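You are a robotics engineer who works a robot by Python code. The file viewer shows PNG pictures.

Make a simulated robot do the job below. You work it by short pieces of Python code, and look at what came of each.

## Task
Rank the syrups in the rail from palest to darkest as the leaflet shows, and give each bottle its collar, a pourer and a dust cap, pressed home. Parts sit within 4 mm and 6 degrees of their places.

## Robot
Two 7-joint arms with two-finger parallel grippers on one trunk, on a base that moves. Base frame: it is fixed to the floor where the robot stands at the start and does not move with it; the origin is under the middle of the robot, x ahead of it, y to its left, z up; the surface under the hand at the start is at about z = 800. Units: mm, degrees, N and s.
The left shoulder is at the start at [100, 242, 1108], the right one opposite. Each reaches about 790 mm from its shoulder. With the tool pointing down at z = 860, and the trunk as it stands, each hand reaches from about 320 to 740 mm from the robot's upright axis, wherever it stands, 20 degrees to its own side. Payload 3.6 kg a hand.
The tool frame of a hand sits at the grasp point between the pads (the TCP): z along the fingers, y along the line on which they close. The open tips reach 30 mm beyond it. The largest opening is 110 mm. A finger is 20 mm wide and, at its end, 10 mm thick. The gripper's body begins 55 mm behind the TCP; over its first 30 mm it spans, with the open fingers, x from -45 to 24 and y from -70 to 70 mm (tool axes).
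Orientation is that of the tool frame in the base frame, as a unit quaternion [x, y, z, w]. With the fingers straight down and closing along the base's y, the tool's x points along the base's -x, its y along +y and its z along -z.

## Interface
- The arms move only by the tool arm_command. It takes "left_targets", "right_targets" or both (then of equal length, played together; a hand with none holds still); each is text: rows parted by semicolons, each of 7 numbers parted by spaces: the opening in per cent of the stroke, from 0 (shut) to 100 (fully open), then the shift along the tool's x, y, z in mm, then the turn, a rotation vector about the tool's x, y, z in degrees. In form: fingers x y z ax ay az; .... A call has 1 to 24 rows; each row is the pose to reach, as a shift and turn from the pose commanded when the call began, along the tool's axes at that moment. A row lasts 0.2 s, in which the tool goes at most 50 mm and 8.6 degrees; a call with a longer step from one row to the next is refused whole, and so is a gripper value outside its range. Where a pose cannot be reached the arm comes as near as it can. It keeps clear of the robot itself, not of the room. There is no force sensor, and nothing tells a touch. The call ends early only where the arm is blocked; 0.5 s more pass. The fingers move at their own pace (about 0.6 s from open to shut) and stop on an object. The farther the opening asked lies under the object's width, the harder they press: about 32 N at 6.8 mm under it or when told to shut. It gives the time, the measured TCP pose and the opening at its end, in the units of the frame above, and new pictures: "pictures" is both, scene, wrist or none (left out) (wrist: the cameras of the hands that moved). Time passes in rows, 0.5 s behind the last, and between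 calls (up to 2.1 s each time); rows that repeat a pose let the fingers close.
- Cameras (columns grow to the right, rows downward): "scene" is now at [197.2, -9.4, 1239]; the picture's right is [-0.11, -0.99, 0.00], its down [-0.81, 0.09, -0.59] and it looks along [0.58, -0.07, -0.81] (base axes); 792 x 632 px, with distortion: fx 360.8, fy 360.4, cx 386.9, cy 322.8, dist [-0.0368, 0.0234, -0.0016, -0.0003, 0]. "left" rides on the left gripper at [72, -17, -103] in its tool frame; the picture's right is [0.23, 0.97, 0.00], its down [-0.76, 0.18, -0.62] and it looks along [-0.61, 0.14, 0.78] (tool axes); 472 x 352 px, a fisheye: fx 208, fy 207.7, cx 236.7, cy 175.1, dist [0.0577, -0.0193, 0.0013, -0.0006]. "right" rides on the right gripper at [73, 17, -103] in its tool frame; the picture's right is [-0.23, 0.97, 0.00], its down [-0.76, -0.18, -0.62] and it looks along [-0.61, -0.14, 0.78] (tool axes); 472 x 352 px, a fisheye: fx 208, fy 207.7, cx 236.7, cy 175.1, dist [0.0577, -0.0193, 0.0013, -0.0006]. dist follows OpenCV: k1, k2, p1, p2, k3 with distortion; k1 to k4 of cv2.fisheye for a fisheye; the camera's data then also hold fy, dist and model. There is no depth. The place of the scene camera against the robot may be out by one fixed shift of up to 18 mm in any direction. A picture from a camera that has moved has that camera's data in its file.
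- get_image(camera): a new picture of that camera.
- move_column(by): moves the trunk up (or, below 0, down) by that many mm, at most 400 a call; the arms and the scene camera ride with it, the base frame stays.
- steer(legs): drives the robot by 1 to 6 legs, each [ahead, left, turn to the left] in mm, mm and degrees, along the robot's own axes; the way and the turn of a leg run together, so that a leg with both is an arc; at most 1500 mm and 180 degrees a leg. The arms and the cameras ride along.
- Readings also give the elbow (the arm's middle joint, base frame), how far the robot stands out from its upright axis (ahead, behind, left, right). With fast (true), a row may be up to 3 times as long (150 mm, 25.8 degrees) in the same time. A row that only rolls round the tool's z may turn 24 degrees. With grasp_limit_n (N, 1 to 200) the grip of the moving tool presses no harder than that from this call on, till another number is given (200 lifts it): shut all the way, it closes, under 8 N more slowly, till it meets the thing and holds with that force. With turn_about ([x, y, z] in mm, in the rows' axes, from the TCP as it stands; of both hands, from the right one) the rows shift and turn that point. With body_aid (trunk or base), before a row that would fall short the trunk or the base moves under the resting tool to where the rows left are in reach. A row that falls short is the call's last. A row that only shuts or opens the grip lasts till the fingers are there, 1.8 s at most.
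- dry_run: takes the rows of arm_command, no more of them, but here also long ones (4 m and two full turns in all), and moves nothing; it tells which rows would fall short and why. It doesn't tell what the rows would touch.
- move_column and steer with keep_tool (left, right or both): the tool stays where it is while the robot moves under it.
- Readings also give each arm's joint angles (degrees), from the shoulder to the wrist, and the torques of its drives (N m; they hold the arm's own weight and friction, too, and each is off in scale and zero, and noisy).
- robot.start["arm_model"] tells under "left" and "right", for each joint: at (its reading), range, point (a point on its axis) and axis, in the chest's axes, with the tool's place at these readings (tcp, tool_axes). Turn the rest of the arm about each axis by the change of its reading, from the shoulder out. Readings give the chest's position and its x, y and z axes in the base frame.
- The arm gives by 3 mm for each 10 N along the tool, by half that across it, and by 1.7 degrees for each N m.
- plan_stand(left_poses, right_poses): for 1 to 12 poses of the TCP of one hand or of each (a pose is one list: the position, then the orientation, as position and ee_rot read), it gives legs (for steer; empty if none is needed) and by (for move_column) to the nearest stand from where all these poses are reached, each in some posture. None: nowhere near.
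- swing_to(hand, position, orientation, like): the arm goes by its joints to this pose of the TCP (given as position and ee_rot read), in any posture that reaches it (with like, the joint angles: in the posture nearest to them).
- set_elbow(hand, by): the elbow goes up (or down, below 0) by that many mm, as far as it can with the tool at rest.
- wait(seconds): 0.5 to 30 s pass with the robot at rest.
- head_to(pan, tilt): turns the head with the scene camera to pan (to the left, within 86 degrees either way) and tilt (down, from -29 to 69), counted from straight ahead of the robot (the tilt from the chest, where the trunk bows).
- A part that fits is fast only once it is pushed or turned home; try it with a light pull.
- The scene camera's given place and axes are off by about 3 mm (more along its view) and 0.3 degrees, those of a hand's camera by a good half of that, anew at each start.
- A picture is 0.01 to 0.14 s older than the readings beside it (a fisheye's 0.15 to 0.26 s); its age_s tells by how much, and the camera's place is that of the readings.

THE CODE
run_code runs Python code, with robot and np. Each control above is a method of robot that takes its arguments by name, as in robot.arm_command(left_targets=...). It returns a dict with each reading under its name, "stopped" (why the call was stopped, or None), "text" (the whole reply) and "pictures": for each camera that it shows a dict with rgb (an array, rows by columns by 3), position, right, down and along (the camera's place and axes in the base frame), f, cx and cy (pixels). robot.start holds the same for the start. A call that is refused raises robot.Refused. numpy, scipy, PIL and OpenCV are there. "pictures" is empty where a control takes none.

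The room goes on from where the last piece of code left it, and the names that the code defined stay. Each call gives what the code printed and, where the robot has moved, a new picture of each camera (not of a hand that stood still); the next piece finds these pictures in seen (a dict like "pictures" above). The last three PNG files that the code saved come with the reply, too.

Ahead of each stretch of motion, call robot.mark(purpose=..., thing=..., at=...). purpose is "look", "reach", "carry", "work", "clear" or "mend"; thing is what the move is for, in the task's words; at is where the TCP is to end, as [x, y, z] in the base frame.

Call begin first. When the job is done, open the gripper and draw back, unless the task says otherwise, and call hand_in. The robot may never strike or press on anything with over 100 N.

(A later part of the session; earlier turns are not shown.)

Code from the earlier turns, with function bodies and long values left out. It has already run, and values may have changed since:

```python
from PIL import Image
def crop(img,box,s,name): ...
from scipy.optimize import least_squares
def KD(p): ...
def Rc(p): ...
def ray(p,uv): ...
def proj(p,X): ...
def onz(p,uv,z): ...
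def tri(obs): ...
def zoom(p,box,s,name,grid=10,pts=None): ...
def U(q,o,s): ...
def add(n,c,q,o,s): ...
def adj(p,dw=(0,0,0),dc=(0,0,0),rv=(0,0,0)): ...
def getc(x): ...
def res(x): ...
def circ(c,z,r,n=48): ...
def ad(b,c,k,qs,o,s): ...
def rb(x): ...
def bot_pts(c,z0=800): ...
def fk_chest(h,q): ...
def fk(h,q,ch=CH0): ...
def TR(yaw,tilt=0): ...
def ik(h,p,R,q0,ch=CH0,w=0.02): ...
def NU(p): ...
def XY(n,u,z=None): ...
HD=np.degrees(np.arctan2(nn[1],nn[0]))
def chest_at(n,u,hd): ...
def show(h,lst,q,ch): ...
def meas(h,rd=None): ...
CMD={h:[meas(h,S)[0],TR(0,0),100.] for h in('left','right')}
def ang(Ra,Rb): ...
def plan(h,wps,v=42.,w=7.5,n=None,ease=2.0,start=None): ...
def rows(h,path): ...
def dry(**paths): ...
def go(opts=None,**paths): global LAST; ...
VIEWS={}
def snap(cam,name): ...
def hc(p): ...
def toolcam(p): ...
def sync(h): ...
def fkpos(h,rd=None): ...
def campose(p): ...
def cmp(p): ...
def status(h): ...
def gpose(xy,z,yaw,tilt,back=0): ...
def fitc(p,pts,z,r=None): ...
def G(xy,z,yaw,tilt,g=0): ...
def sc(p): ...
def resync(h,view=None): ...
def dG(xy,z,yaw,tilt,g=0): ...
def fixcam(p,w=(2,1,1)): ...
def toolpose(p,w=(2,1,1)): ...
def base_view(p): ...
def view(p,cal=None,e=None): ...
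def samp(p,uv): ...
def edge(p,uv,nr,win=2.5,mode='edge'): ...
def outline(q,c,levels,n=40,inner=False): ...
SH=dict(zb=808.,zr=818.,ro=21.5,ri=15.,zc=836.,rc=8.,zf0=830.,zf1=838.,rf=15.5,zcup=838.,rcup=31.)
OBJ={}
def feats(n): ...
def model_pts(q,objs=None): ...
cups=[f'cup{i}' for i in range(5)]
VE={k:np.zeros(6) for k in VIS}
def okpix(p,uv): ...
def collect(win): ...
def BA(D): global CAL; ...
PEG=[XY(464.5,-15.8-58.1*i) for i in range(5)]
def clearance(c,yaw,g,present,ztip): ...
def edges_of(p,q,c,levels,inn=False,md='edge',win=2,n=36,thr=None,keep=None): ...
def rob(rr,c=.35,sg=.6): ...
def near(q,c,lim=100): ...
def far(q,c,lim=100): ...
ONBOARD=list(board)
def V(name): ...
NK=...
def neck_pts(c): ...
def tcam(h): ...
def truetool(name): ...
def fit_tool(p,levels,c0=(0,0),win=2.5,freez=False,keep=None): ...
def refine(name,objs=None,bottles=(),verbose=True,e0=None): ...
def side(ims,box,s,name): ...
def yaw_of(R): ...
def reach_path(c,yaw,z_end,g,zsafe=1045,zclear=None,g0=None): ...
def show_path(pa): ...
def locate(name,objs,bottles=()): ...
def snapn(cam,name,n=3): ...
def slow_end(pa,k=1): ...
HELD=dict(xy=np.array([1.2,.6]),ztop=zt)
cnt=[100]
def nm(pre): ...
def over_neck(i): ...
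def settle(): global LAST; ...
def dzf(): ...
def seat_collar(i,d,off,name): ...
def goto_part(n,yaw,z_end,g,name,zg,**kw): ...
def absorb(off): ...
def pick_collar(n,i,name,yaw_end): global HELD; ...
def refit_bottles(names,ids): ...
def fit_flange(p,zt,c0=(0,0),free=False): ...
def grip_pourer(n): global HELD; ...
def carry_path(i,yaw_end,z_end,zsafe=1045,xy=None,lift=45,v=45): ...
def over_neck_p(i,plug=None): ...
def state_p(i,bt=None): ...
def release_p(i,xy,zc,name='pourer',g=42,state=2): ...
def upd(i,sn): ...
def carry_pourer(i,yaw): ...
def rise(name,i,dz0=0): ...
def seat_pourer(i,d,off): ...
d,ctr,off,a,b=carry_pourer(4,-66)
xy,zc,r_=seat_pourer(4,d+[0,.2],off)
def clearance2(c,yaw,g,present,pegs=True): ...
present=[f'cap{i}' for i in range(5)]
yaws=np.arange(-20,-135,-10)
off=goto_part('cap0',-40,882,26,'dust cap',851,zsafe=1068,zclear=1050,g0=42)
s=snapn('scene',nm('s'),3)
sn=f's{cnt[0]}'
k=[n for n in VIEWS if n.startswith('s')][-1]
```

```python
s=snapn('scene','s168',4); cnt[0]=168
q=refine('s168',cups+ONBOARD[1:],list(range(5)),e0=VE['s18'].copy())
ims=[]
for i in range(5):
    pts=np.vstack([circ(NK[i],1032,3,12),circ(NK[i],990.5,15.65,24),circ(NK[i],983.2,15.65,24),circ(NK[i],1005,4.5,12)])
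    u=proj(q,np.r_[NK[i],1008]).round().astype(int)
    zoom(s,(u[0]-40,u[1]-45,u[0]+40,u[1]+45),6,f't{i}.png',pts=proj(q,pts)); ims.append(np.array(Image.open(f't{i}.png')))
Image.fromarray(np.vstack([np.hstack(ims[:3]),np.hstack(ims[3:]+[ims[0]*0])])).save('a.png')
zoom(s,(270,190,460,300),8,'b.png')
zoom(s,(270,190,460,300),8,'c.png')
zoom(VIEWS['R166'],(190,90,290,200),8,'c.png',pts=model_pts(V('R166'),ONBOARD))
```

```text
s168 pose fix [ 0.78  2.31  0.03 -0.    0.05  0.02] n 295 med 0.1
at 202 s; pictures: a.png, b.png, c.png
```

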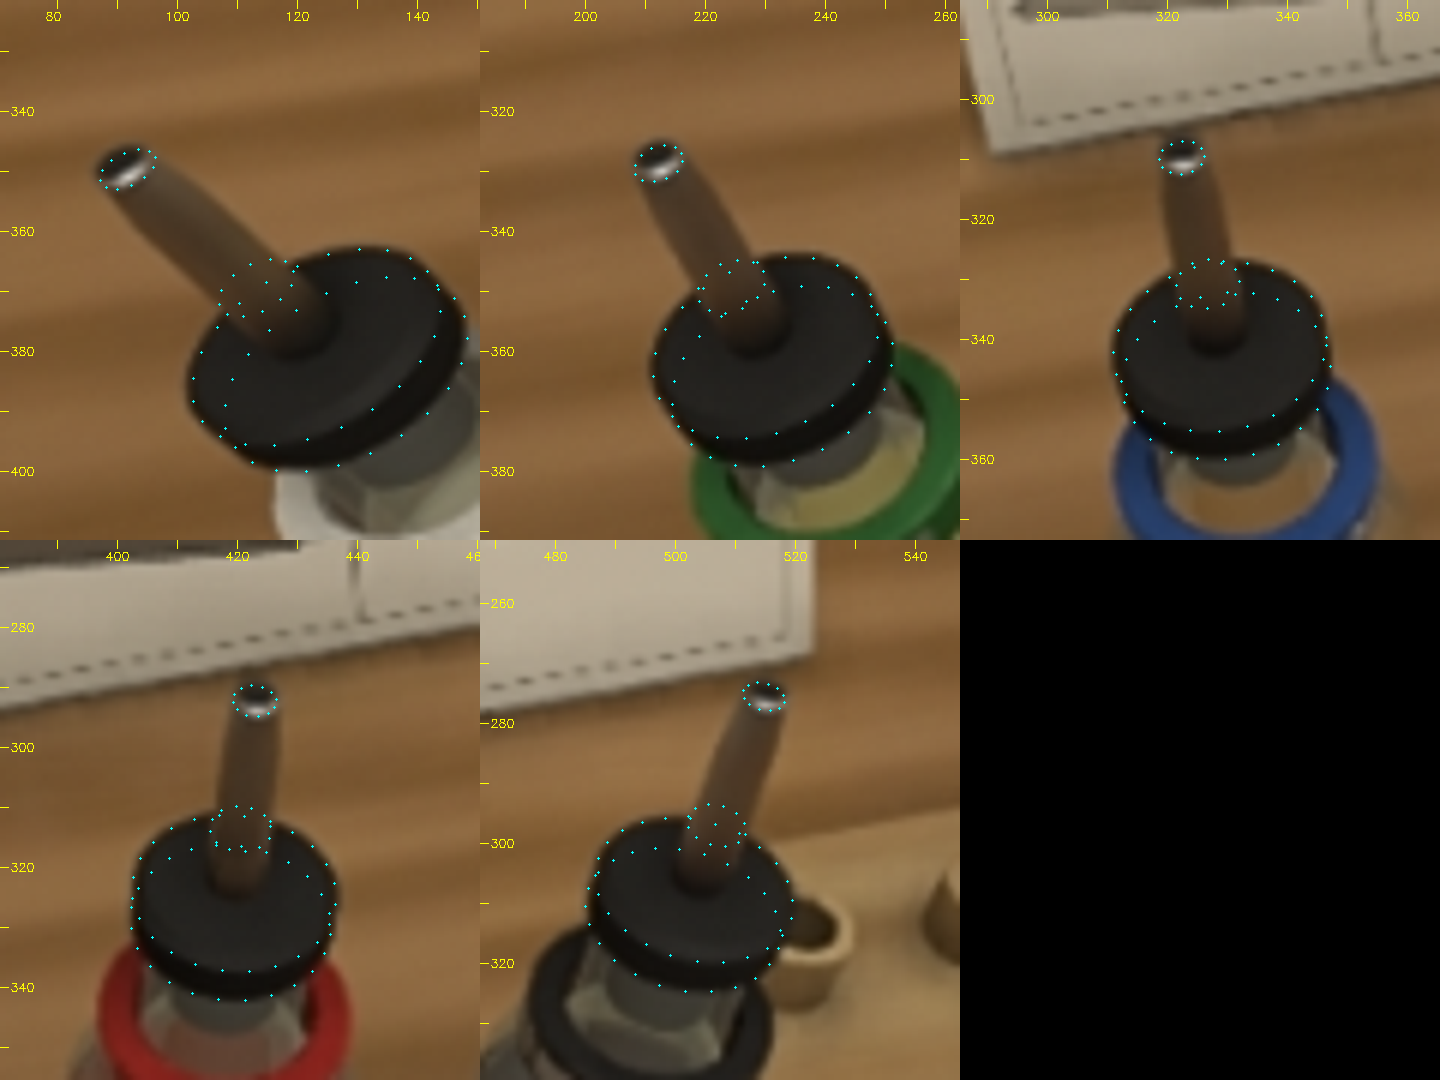

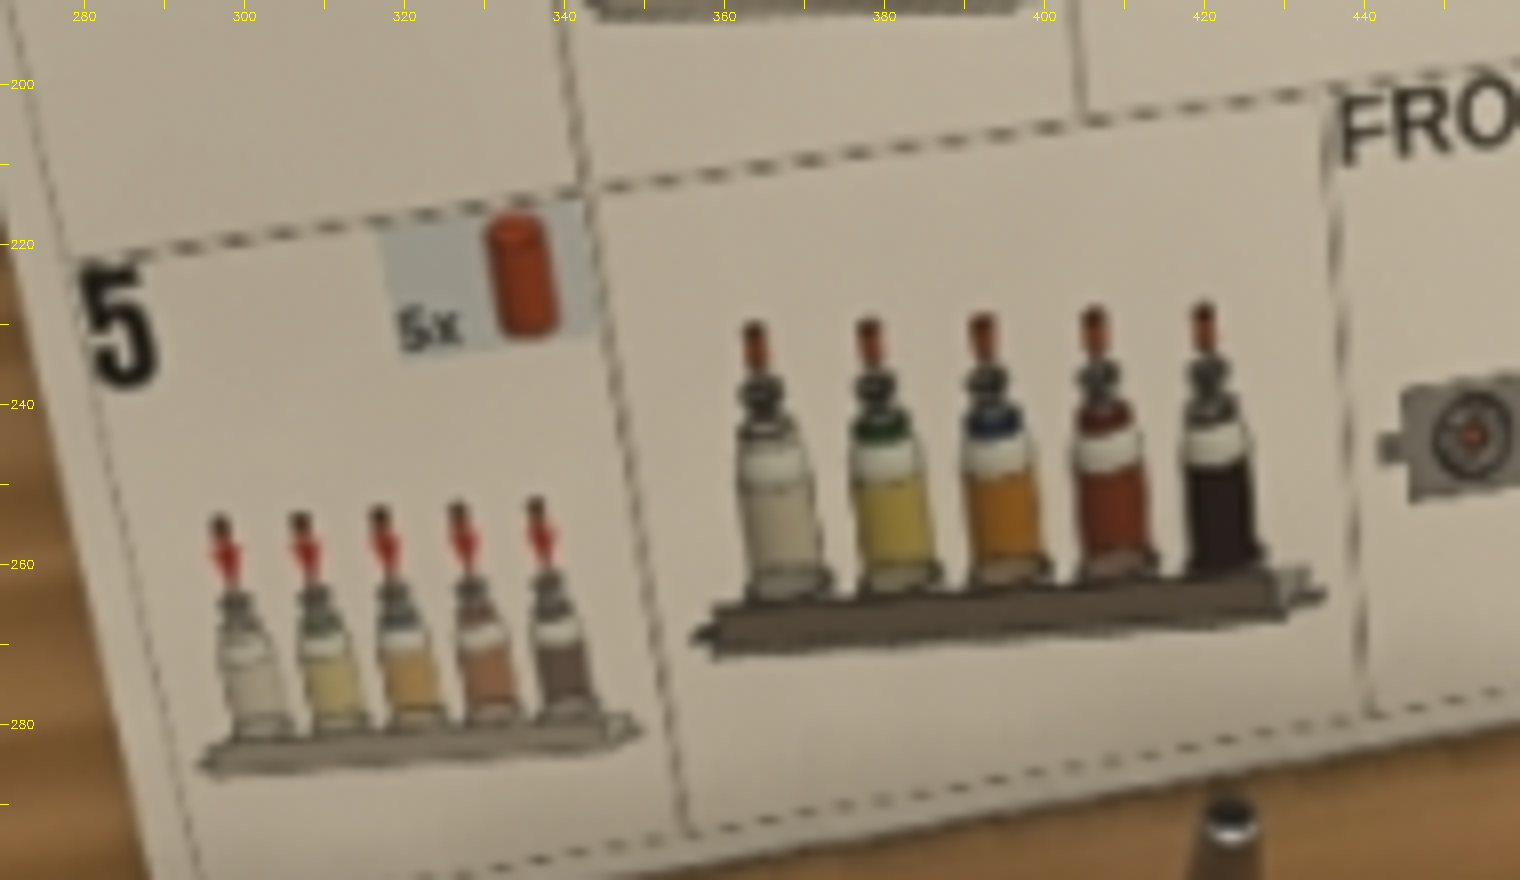

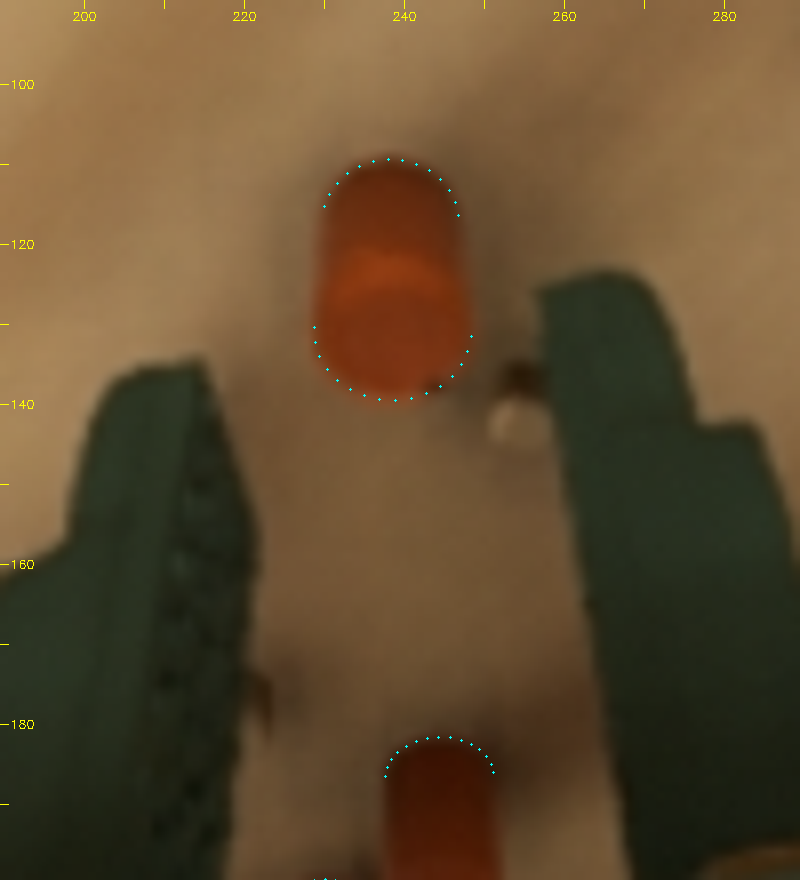

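```python
HC=SH['zc']-SH['zb']
def fit_cap(p,zt,c0=(0,0),free=False):
    tc=tcam('right'); x=np.r_[c0,0.]; h=HC; r=SH['rc']
    for w in(2.5,1.5,1.2):
        L=[(zt+x[2],r),(zt+h+x[2],r)]; o=outline(tc,x[:2],L,60)
        t,gm,_=edge(p,o[:,2:4],o[:,4:6],w); m=gm>4; o=o[m]; uv=o[:,2:4]+t[m,None]*o[:,4:6]
        def rs(x): return np.r_[rob(np.sum((proj(tc,np.c_[x[:2]+np.c_[np.cos(o[:,0]),np.sin(o[:,0])]*r,zt+h*o[:,1]+x[2]])-uv)*o[:,4:6],1)),x[2]/(3 if free else .01)]
        x=least_squares(rs,x).x
    return x,outline(tc,x[:2],[(zt+x[2],r),(zt+h+x[2],r)],40)[:,2:4]
def grip_cap(n,off,zg=851.):
    absorb(off); c=OBJ[n]; Rr=CMD['right'][1]; g=CMD['right'][2]
    pa=plan('right',[(np.r_[c,CMD['right'][0][2]-8],Rr,g),(np.r_[c,zg],Rr,g)],v=20,ease=1.5)
    go(right=pa+[(np.r_[c,zg],Rr,g),(np.r_[c,zg],Rr,0),(np.r_[c,zg],Rr,0)])
    ONBOARD.remove(n)
    a=nm('R'); v=snapn('right',a,3); tt,of=locate(a,ONBOARD+cups)
    zt=tt[0][2]-SH['zc']; x,pts=fit_cap(v,zt); x2,_=fit_cap(v,zt,free=True); print('ztop',zt,'held',x,'free',x2,'from board',tt[1].T@(np.r_[c,SH['zc']]-tt[0]))
    HELD.update(xy=x[:2],ztop=zt,view=a)
    zoom(v,(190,90,290,200),8,'a.png',pts=pts); return of
of=grip_cap('cap0',off)
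```

```text
["right joints allow a turn about the tool's z of: [300.0, -30.0]"]
right t 204.3 fk [ 363.99 -274.28  851.88] -cmd [-0.16  1.52  0.88] read-cmd [0.95 0.6  0.9 ] rot err [-0.   -0.12  0.2 ] gap 15.1 q [104.6, 85.3, -104.4, 118.5, -124.3, 94.1, -134.5]
R169 pose fix [ 0.04 -0.58 -0.5   0.    0.01  0.01] n 56 med 0.12
true [ 364.35 -275.09  851.4 ] off [0.2  0.72 0.4 ] rot [ 0.01 -0.11  0.2 ]
ztop 13.886616116710343 held [-0.47  0.24  0.  ] free [-1.16  0.1   1.31] from board [-0.52 -0.55 13.89]
at 204 s; pictures: scene, right, a.png
```

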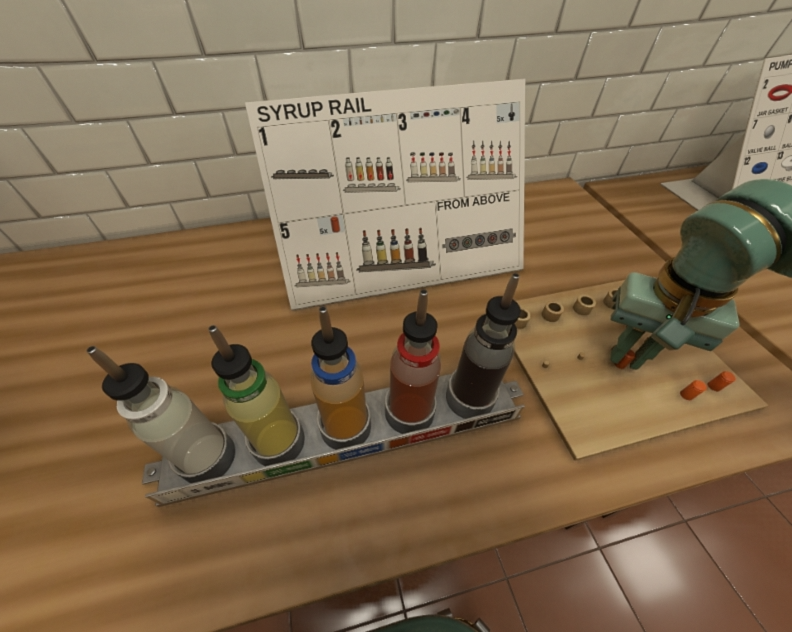

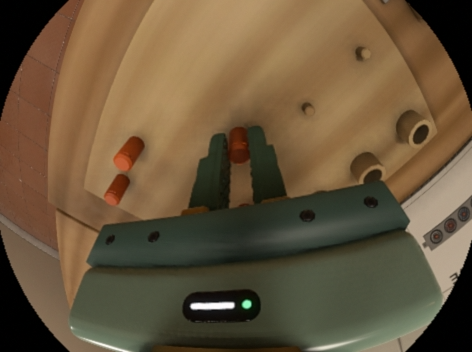

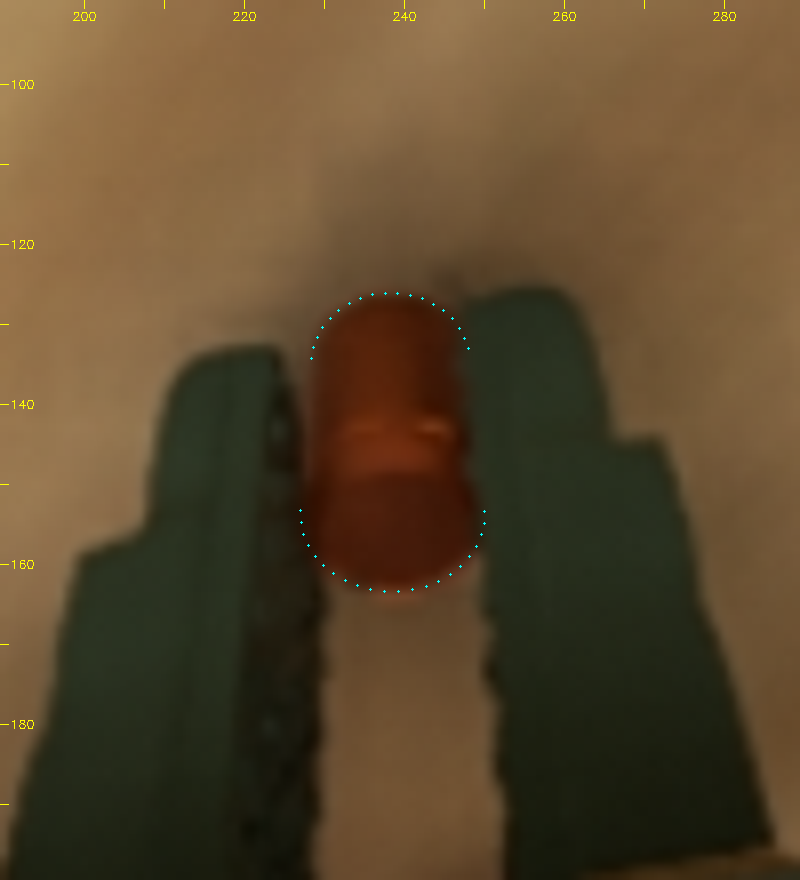

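```python
ZT=1032.
zh=ZT+7+HELD['ztop']+HC
pa=carry_path(0,-5,zh,zsafe=1096); show_path(pa); print(zh)
e=pa[-1]; print(dry(right=pa+[(e[0]-[0,0,45],e[1],0)]))
```

```text
19 [[440, -125, 860, -40], [440, -125, 886, -40], [440, -120, 928, -39], [440, -103, 969, -38], [440, -79, 1006, -35], [441, -51, 1040, -33], [441, -18, 1069, -30], [442, 20, 1091, -28], [443, 64, 1096, -25], [443, 108, 1096, -22], [444, 153, 1096, -19], [444, 197, 1096, -16], [444, 241, 1096, -14], [445, 285, 1096, -11], [445, 329, 1096, -9], [445, 374, 1096, -7], [445, 416, 1094, -6], [445, 440, 1084, -5], [445, 448, 1080, -5]]
1080.3725654257564
every row is in reach
at 204 s; pictures: scene
```

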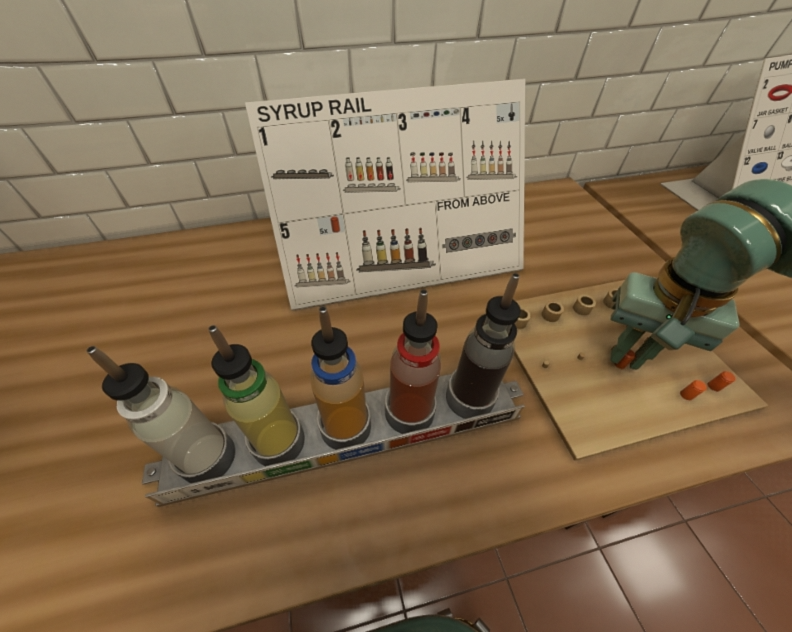

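```python
def fit_tip(name,i,z=1032.):
    """spout tip from the flange silhouette + tip ring in the scene picture (z known)"""
    p=VIEWS[name]; qq=V(name); c=NK[i].copy()
    for win in(2,1.3):
        L=[(990.5,SH['rf']),(983.2,SH['rf'])]; o=edges_of(p,qq,c,L,win=win,thr=4,n=60); zr=np.array(L)[o[:,1].astype(int)]
        c=least_squares(lambda x:rob(np.sum((proj(qq,np.c_[x+np.c_[np.cos(o[:,0]),np.sin(o[:,0])]*zr[:,1:],zr[:,0]])-o[:,2:4])*o[:,4:6],1)),c).x
    return c
def over_spout(i):
    a=nm('R'); v=snapn('right',a,3); b=nm('s'); s=snapn('scene',b,2)
    tt,off=locate(a,cups+ONBOARD,[j for j in(i-1,i,i+1) if 0<=j<5]); refine(b,cups+ONBOARD,[j for j in range(5)],e0=VE['s18'].copy())
    zt=HELD['ztop']; x,pts=fit_cap(v,zt,c0=HELD['xy']); print('held',x,HELD['xy'])
    top=tt[0]+tt[1]@np.r_[(x[:2]+HELD['xy'])/2,zt]; low=top+tt[1][:,2]*HC; d=NK[i]-low[:2]; print('cap bottom',low,'d',d)
    mdl=np.vstack([circ(top,top[2],SH['rc'],24),circ(low,low[2],SH['rc'],24)]); sp=np.vstack([circ(NK[i],ZT,3,12),circ(NK[i],990.5,15.65,24),circ(NK[i],983.2,15.65,24)])
    zoom(v,(190,60,290,185),8,'a.png',pts=proj(V(a),np.vstack([mdl,sp])))
    u=proj(V(b),low).round().astype(int)
    zoom(s,(u[0]-55,u[1]-55,u[0]+55,u[1]+65),8,'b.png',pts=proj(V(b),np.vstack([sp,mdl])))
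    zoom(s,(u[0]-55,u[1]-55,u[0]+55,u[1]+65),8,'c.png')
    return d,low,off,a,b
robot.mark(purpose="carry",thing="dust cap",at=[*NK[0].round(1),1049])
go(right=pa); settle()
d,low,off,a,b=over_spout(0)
```

```text
["right joints allow a turn about the tool's z of: [320.0, -40.0]"]
right t 208.6 fk [ 578.05  256.96 1081.73] -cmd [0.76 1.23 1.36] read-cmd [1.31 1.97 1.83] rot err [-0.22  0.12 -0.16] gap 15.1 q [125.4, -16.3, -84.0, 67.6, -111.0, 120.9, -129.7]
R170 pose fix [-0.09 -0.1  -0.55 -0.01  0.01  0.04] n 188 med 0.11
true [ 578.33  257.22 1081.04] off [1.04 1.49 0.66] rot [-0.18  0.1  -0.11]
s171 pose fix [ 0.94  2.35 -0.03 -0.01  0.05  0.01] n 323 med 0.1
held [-0.21  0.41  0.  ] [-0.47  0.24]
cap bottom [ 578.7   257.23 1039.66] d [-0.89 -1.5 ]
at 209 s; pictures: scene, right, a.png, b.png, c.png
```

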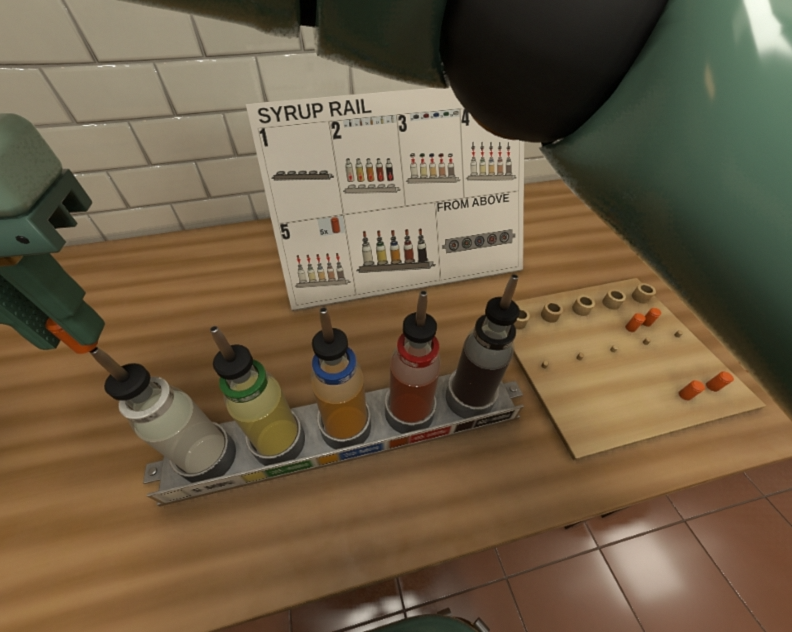

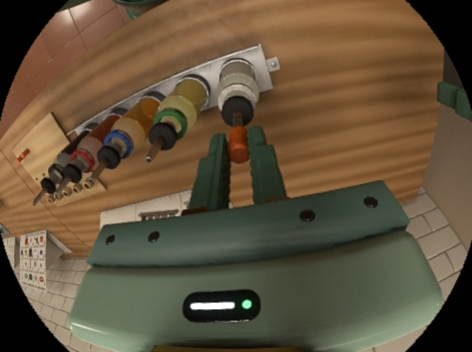

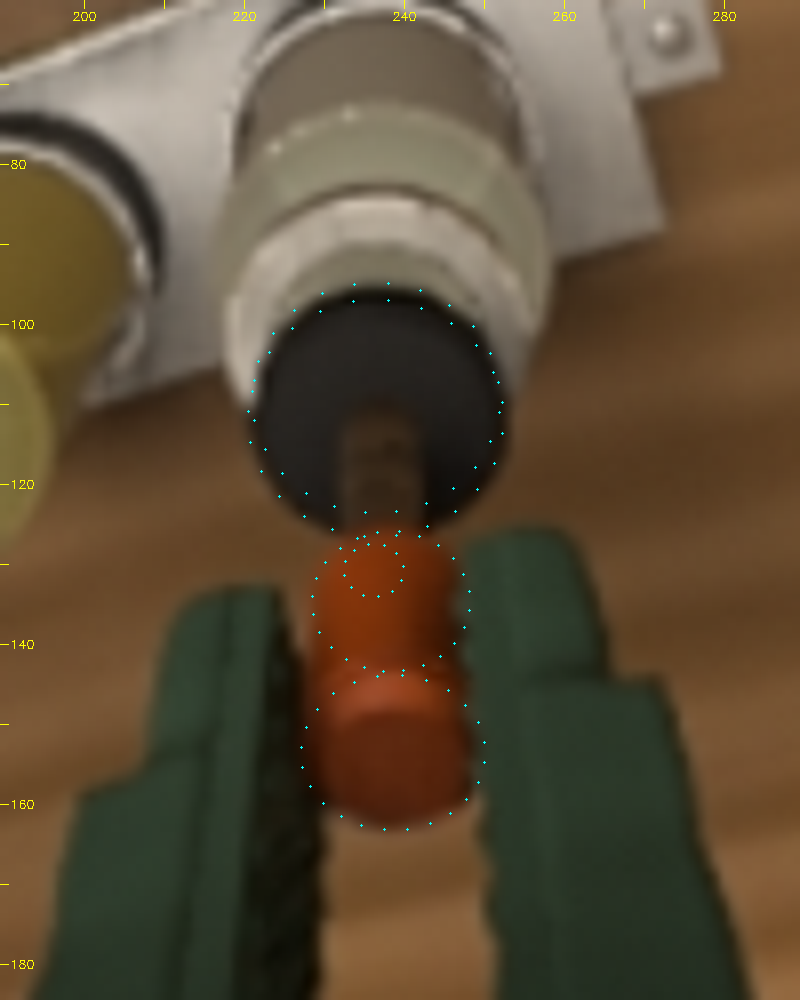

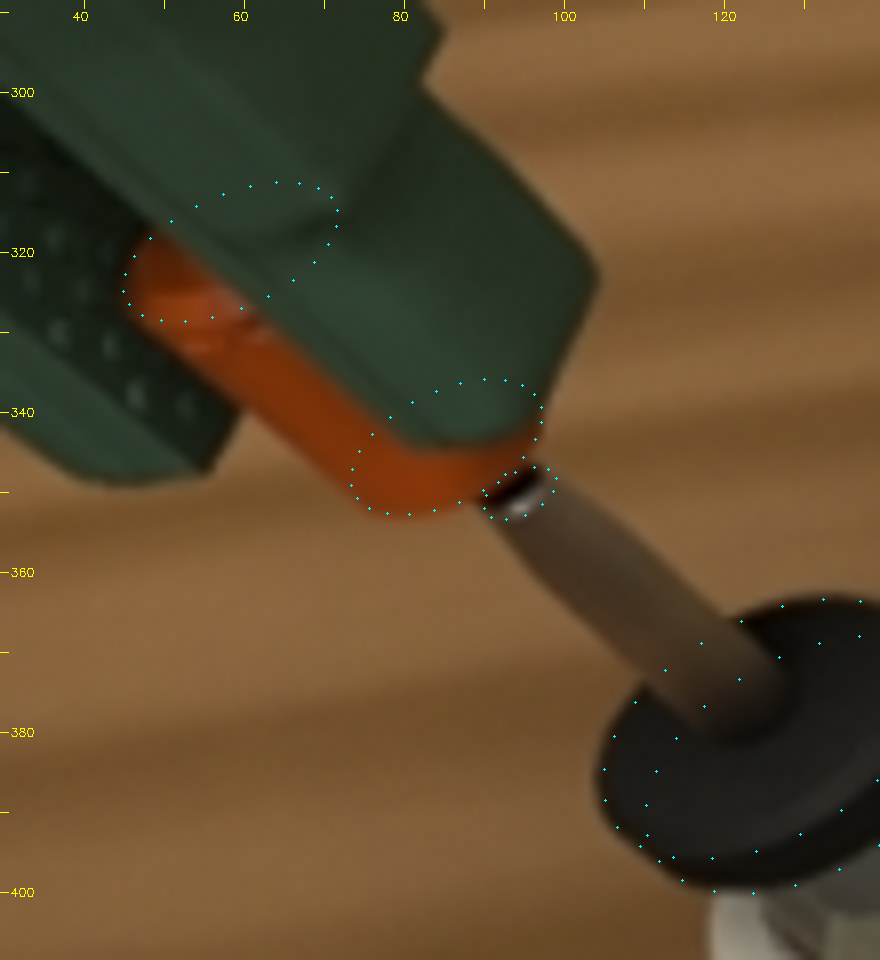

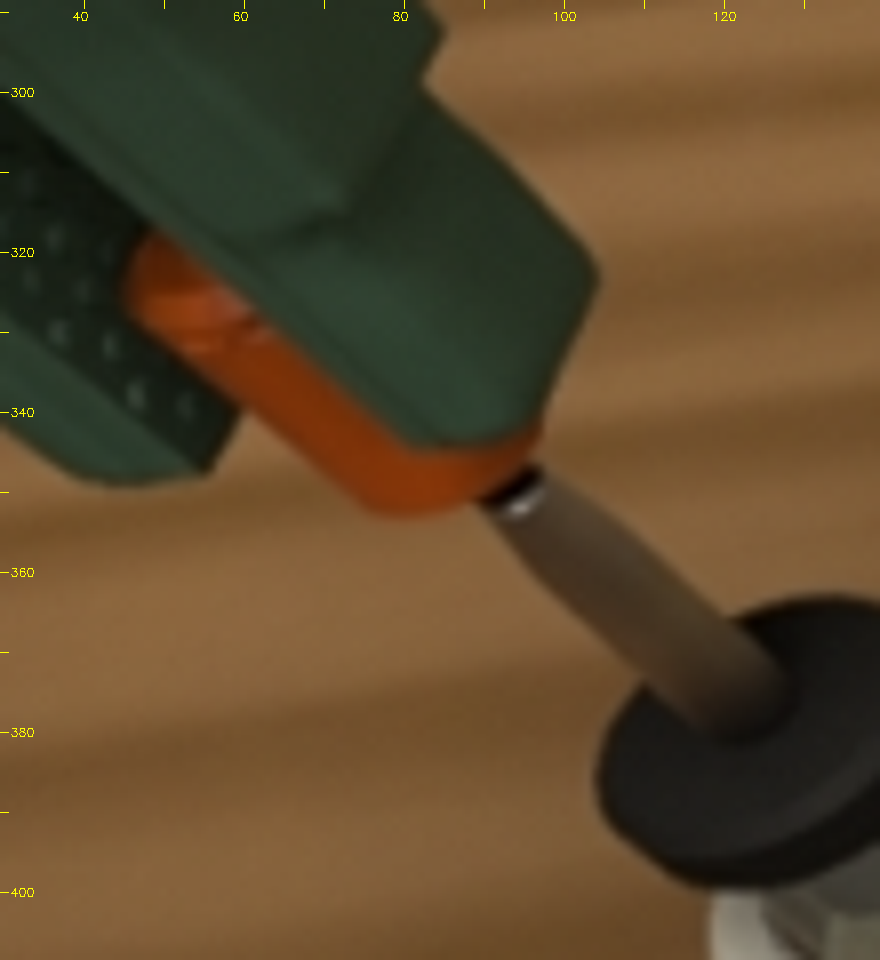

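```python
def spout_d(i,a,b,low):
    cw=fit_tip(a,i); cs=fit_tip(b,i); print('flange wrist',cw-NK[i],'scene',cs-NK[i])
    c=(2*cw+cs)/3; d=c-low[:2]; print('d',d); return d,c
d,c=spout_d(0,a,b,low)
for n_ in ['s168']:
    print([ (fit_tip(n_,i)-NK[i]).round(2) for i in range(5)])
print([ (fit_tip(a,i)-NK[i]).round(2) for i in range(4)])
```

```text
flange wrist [0.62 0.08] scene [0.6  0.38]
d [-0.27 -1.32]
[array([0.55, 0.31]), array([ 0.54, -0.05]), array([ 0.4 , -0.14]), array([ 0.04, -0.31]), array([-0.05, -0.33])]
[array([0.62, 0.08]), array([ 0.42, -0.38]), array([ 0.15, -0.43]), array([-0.34, -0.74])]
at 209 s; pictures: none, as the robot has not moved
```

```python
p0,Rr,_=CMD['right']; xy=p0[:2]+d; z0=dzf(); zb=HELD['ztop']+HC-off[2]   # cmd z = cap bottom z + zb
go(right=[(np.r_[xy,p0[2]-1.5],Rr,0)]+[(np.r_[xy,z+zb],Rr,0) for z in(1034,1030,1026)])
print('catch',dzf()-z0); assert dzf()-z0<2.2
robot.mark(purpose="work",thing="dust cap",at=[*NK[0].round(1),1049])
go(right=[(np.r_[xy,z+zb],Rr,0) for z in(1019,1012,1007,1004,1004)]); print('press',dzf()-z0)
def state_c(i):
    a=nm('R'); v=snapn('right',a,2); b=nm('s'); s=snapn('scene',b,2)
    tt,of=locate(a,cups+ONBOARD,[j for j in(i-1,i+1) if 0<=j<5]); refine(b,cups+ONBOARD,[j for j in range(5) if j!=i],e0=VE['s18'].copy(),verbose=False)
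    x,pts=fit_cap(v,HELD['ztop'],c0=HELD['xy']); print('held',x,HELD['xy'],'cap top z',tt[0][2]-HELD['ztop'])
    return a,b
a1,b1=state_c(0)
side([VIEWS[a],VIEWS[a1]],(200,75,280,195),6,'c.png')
u=proj(V(b1),np.r_[NK[0],1010]).round().astype(int); side([VIEWS[b],VIEWS[b1]],(u[0]-60,u[1]-60,u[0]+60,u[1]+65),6,'b.png')
```

```text
["right joints allow a turn about the tool's z of: [320.0, -40.0]"]
right t 210.3 fk [ 578.01  256.73 1067.91] -cmd [0.99 2.32 1.2 ] read-cmd [2.89 2.99 0.69] rot err [-0.18  0.21 -0.12] gap 15.1 q [123.6, -15.9, -84.5, 69.3, -111.5, 119.4, -128.0]
catch -0.596227691584545
["right joints allow a turn about the tool's z of: [320.0, -50.0]"]
right t 211.4 fk [ 578.73  256.96 1051.35] -cmd [1.72 2.55 6.64] read-cmd [1.79 1.19 4.69] rot err [-0.08 -0.06 -0.14] gap 15.1 q [121.4, -15.4, -85.3, 71.4, -112.2, 117.2, -125.7]
press 4.364772171189088
R172 pose fix [-0.83 -0.26 -0.81  0.02  0.02  0.02] n 153 med 0.11
true [ 577.68  255.96 1049.43] off [0.66 1.55 4.72] rot [-0.1  -0.02 -0.22]
held [-0.13  0.36 -0.  ] [-0.47  0.24] cap top z 1035.539416770062
at 211 s; pictures: scene, right, c.png, b.png
```

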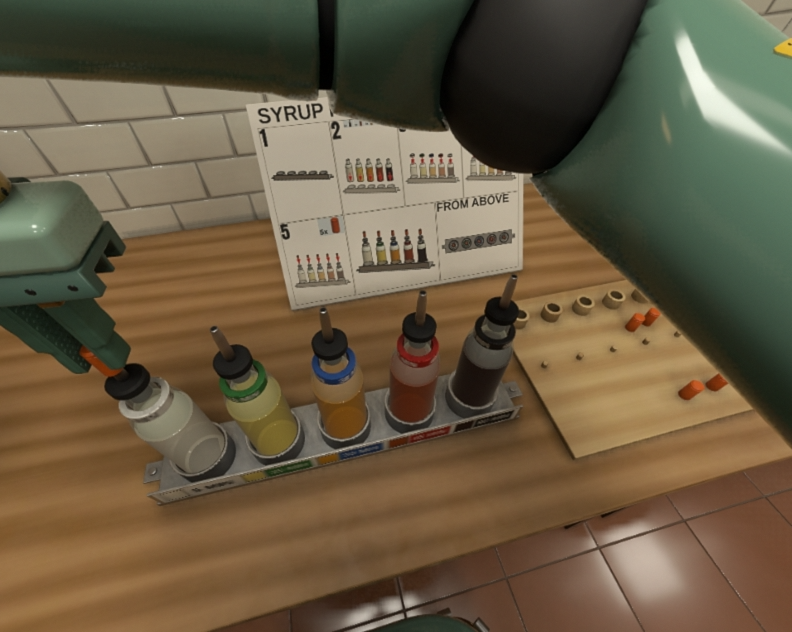

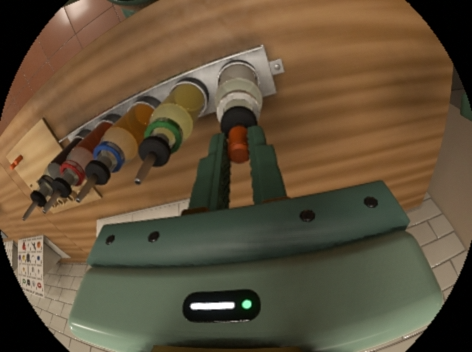

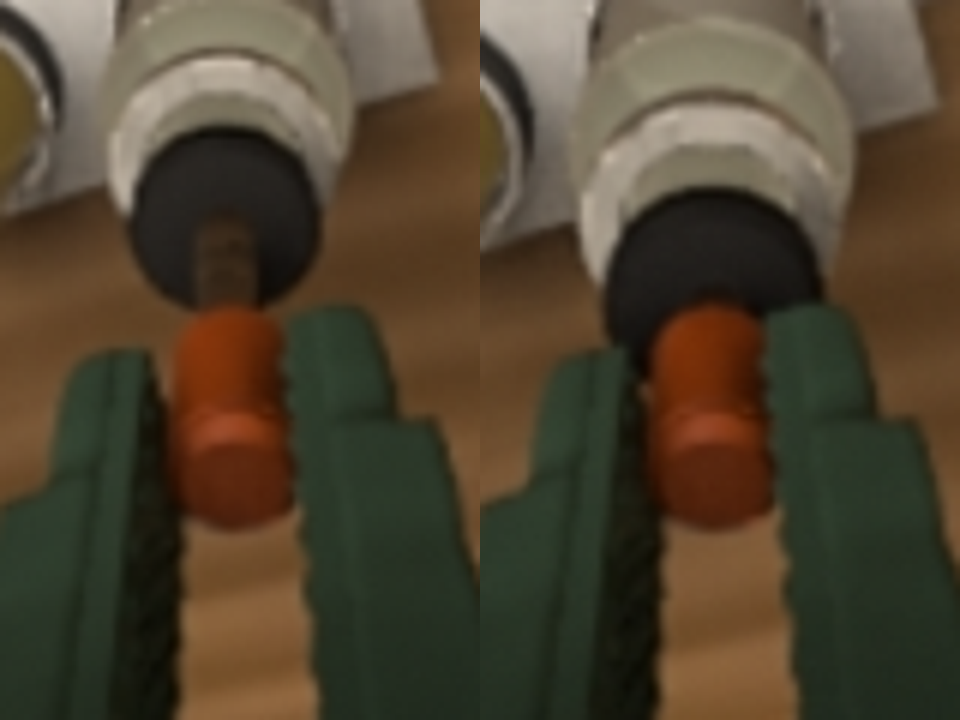

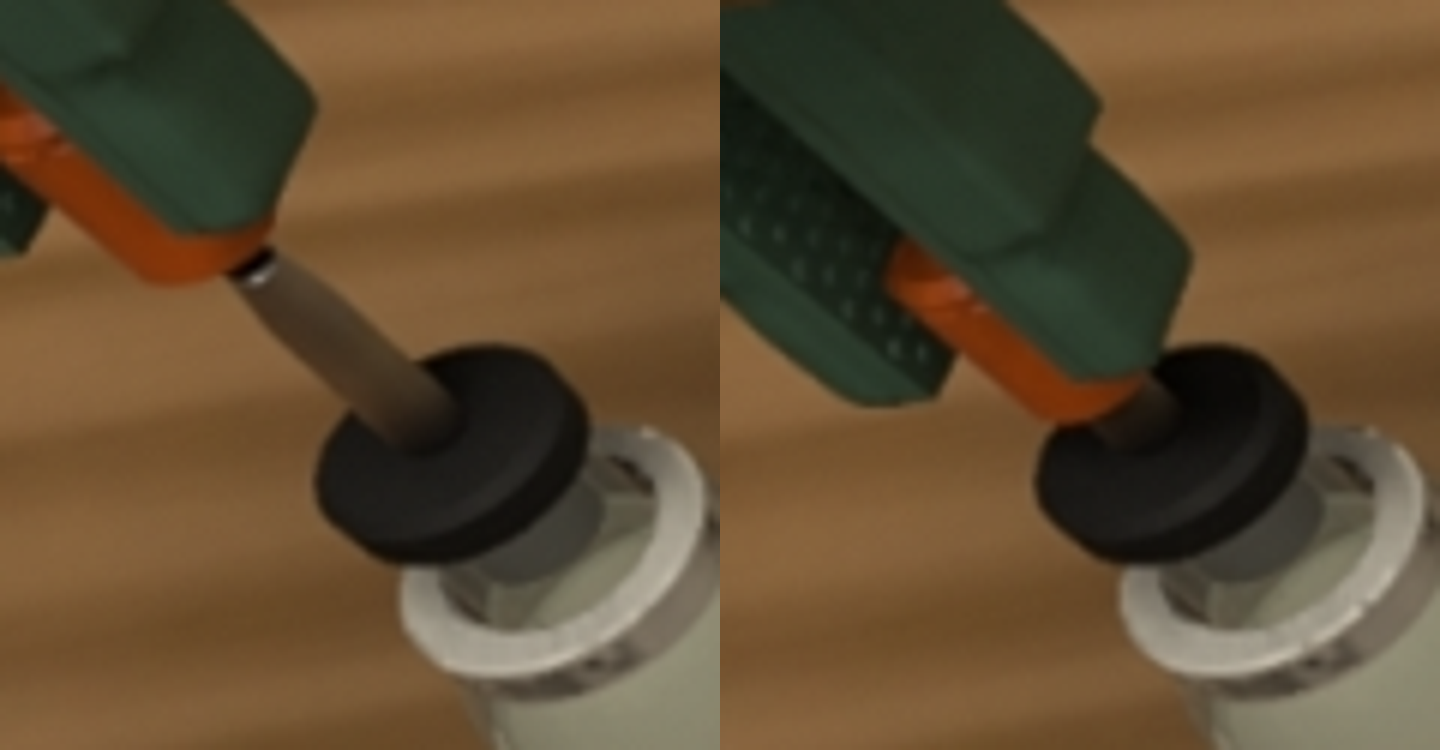

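```python
go(right=[(np.r_[xy,z+zb],Rr,0) for z in(999.5,999.5)]); print('press',dzf()-z0)
a2,b2=state_c(0)
zc=1008+zb
go(right=[(np.r_[xy,zc+z],Rr,0) for z in(-1,4.5,4.5)]); print('pull',dzf()-z0)
a3,b3=state_c(0)
print('bottle rose',rise(b3,0)-rise(b2,0))
side([VIEWS[a2],VIEWS[a3]],(200,75,280,195),6,'c.png')
u=proj(V(b1),np.r_[NK[0],1000]).round().astype(int); side([VIEWS[b2],VIEWS[b3]],(u[0]-60,u[1]-60,u[0]+60,u[1]+65),6,'b.png')
```

```text
["right joints allow a turn about the tool's z of: [320.0, -50.0]"]
right t 212.1 fk [ 578.26  256.44 1050.12] -cmd [1.25 2.03 9.91] read-cmd [1.59 1.19 9.19] rot err [ 0.03 -0.17 -0.24] gap 15.1 q [121.3, -15.3, -85.3, 71.5, -112.2, 117.0, -125.5]
press 8.042073921202928
R174 pose fix [-0.62 -0.3  -0.37 -0.   -0.03  0.03] n 157 med 0.1
true [ 577.67  255.7  1049.42] off [0.65 1.29 9.21] rot [ 0.05 -0.15 -0.18]
held [-0.11  0.3  -0.  ] [-0.47  0.24] cap top z 1035.5302758934986
["right joints allow a turn about the tool's z of: [320.0, -40.0]"]
right t 212.9 fk [ 579.03  256.45 1052.57] -cmd [ 2.01  2.04 -0.64] read-cmd [ 1.99  2.59 -2.11] rot err [-0.25  0.15 -0.15] gap 15.1 q [120.9, -15.6, -84.3, 71.1, -113.9, 118.9, -126.5]
pull -2.759225521204371
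R176 pose fix [-0.17 -0.36 -1.75  0.03  0.05  0.08] n 151 med 0.1
true [ 578.24  256.28 1050.02] off [ 1.22  1.88 -3.19] rot [-0.16  0.11 -0.12]
held [-0.11  0.32 -0.  ] [-0.47  0.24] cap top z 1036.1299534465616
bottle rose 2.1900000000000004
at 213 s; pictures: scene, c.png, b.png
```

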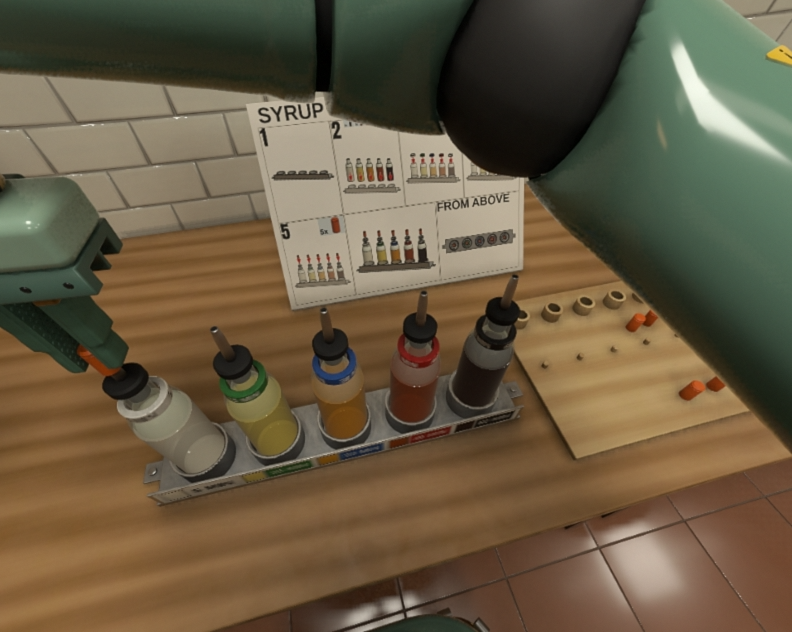

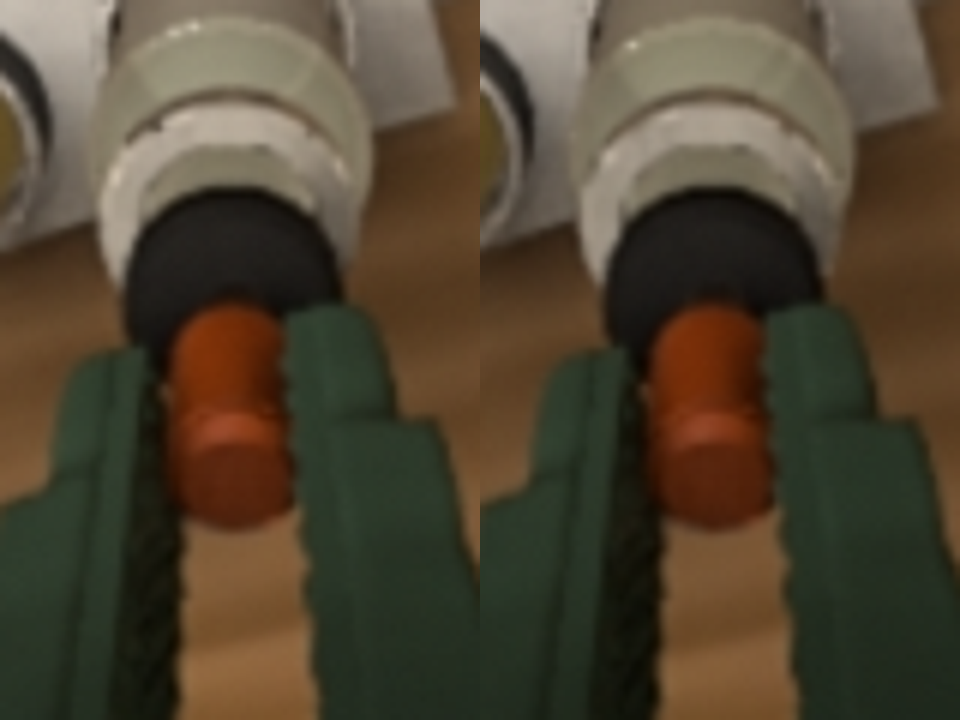

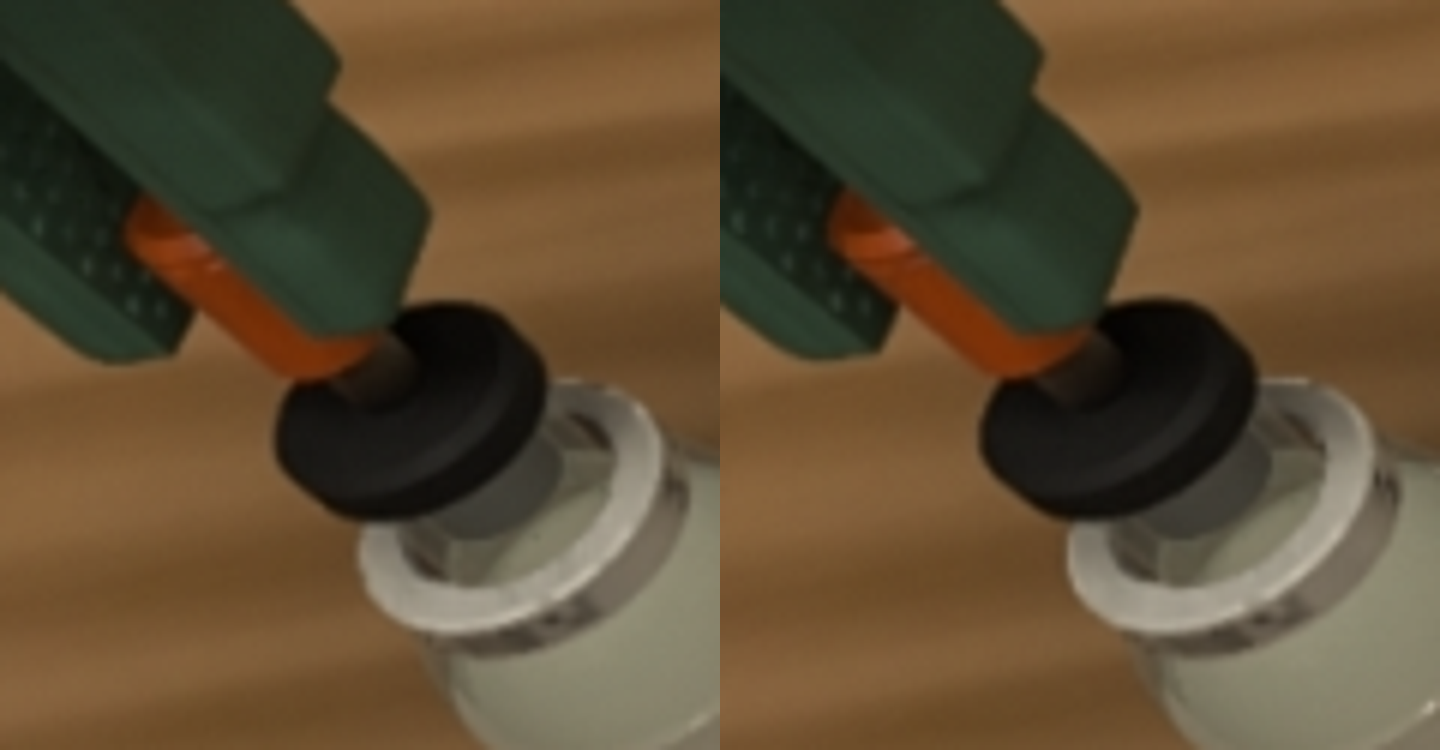

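```python
for n in ['cap3','cap4','cap2','cap1']:
    pres={'cap3':['cap4','cap1','cap2'],'cap4':['cap1','cap2'],'cap2':['cap1'],'cap1':[]}[n]
    print(n,[(y,round(clearance2(OBJ[n],HD+y,28.6,pres,pegs=False),1),round(clearance2(OBJ[n],HD+y,28.6,pres),1)) for y in range(-100,-25,10)])
sv=[CMD['right'][0].copy(),CMD['right'][1].copy(),CMD['right'][2]]
CMD['right']=[np.r_[xy,zc-.7],Rr,30]
pa=reach_path(OBJ['cap3'],-60,882,26,zsafe=1096,zclear=1080); show_path(pa)
CMD['right']=sv
print(dry(right=pa+[(np.r_[OBJ['cap3'],851],TR(HD-60),26)]))
```

```text
cap3 [(-100, np.float64(28.5), np.float64(28.5)), (-90, np.float64(31.3), np.float64(31.3)), (-80, np.float64(29.9), np.float64(29.9)), (-70, np.float64(27.2), np.float64(27.2)), (-60, np.float64(24.0), np.float64(24.0)), (-50, np.float64(19.8), np.float64(19.8)), (-40, np.float64(16.1), np.float64(16.1)), (-30, np.float64(13.5), np.float64(13.5))]
cap4 [(-100, np.float64(88.5), np.float64(61.4)), (-90, np.float64(89.9), np.float64(60.0)), (-80, np.float64(89.8), np.float64(59.4)), (-70, np.float64(88.5), np.float64(60.0)), (-60, np.float64(88.3), np.float64(61.8)), (-50, np.float64(89.1), np.float64(64.5)), (-40, np.float64(90.9), np.float64(65.3)), (-30, np.float64(92.9), np.float64(66.3))]
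cap2 [(-100, np.float64(13.1), np.float64(13.1)), (-90, np.float64(16.1), np.float64(16.1)), (-80, np.float64(17.0), np.float64(15.1)), (-70, np.float64(14.1), np.float64(14.1)), (-60, np.float64(11.3), np.float64(11.3)), (-50, np.float64(8.6), np.float64(8.6)), (-40, np.float64(5.1), np.float64(5.1)), (-30, np.float64(0.9), np.float64(0.9))]
cap1 [(-100, np.float64(15.3), np.float64(0.6)), (-90, np.float64(15.5), np.float64(1.7)), (-80, np.float64(14.2), np.float64(1.8)), (-70, np.float64(13.6), np.float64(1.1)), (-60, np.float64(14.6), np.float64(-0.2)), (-50, np.float64(17.1), np.float64(2.7)), (-40, np.float64(20.7), np.float64(6.9)), (-30, np.float64(24.9), np.float64(10.5))]
20 [[445, 447, 1059, -5], [445, 439, 1088, -6], [445, 396, 1096, -9], [444, 352, 1096, -13], [443, 308, 1096, -17], [441, 264, 1096, -21], [439, 220, 1096, -24], [436, 176, 1096, -28], [433, 133, 1096, -32], [429, 89, 1096, -36], [423, 45, 1096, -40], [416, 3, 1090, -45], [407, -39, 1078, -49], [398, -78, 1060, -54], [390, -114, 1037, -57], [383, -144, 1005, -58], [378, -165, 967, -59], [374, -179, 926, -60], [374, -181, 893, -60], [374, -181, 882, -60]]
every row is in reach
at 213 s; pictures: scene
```

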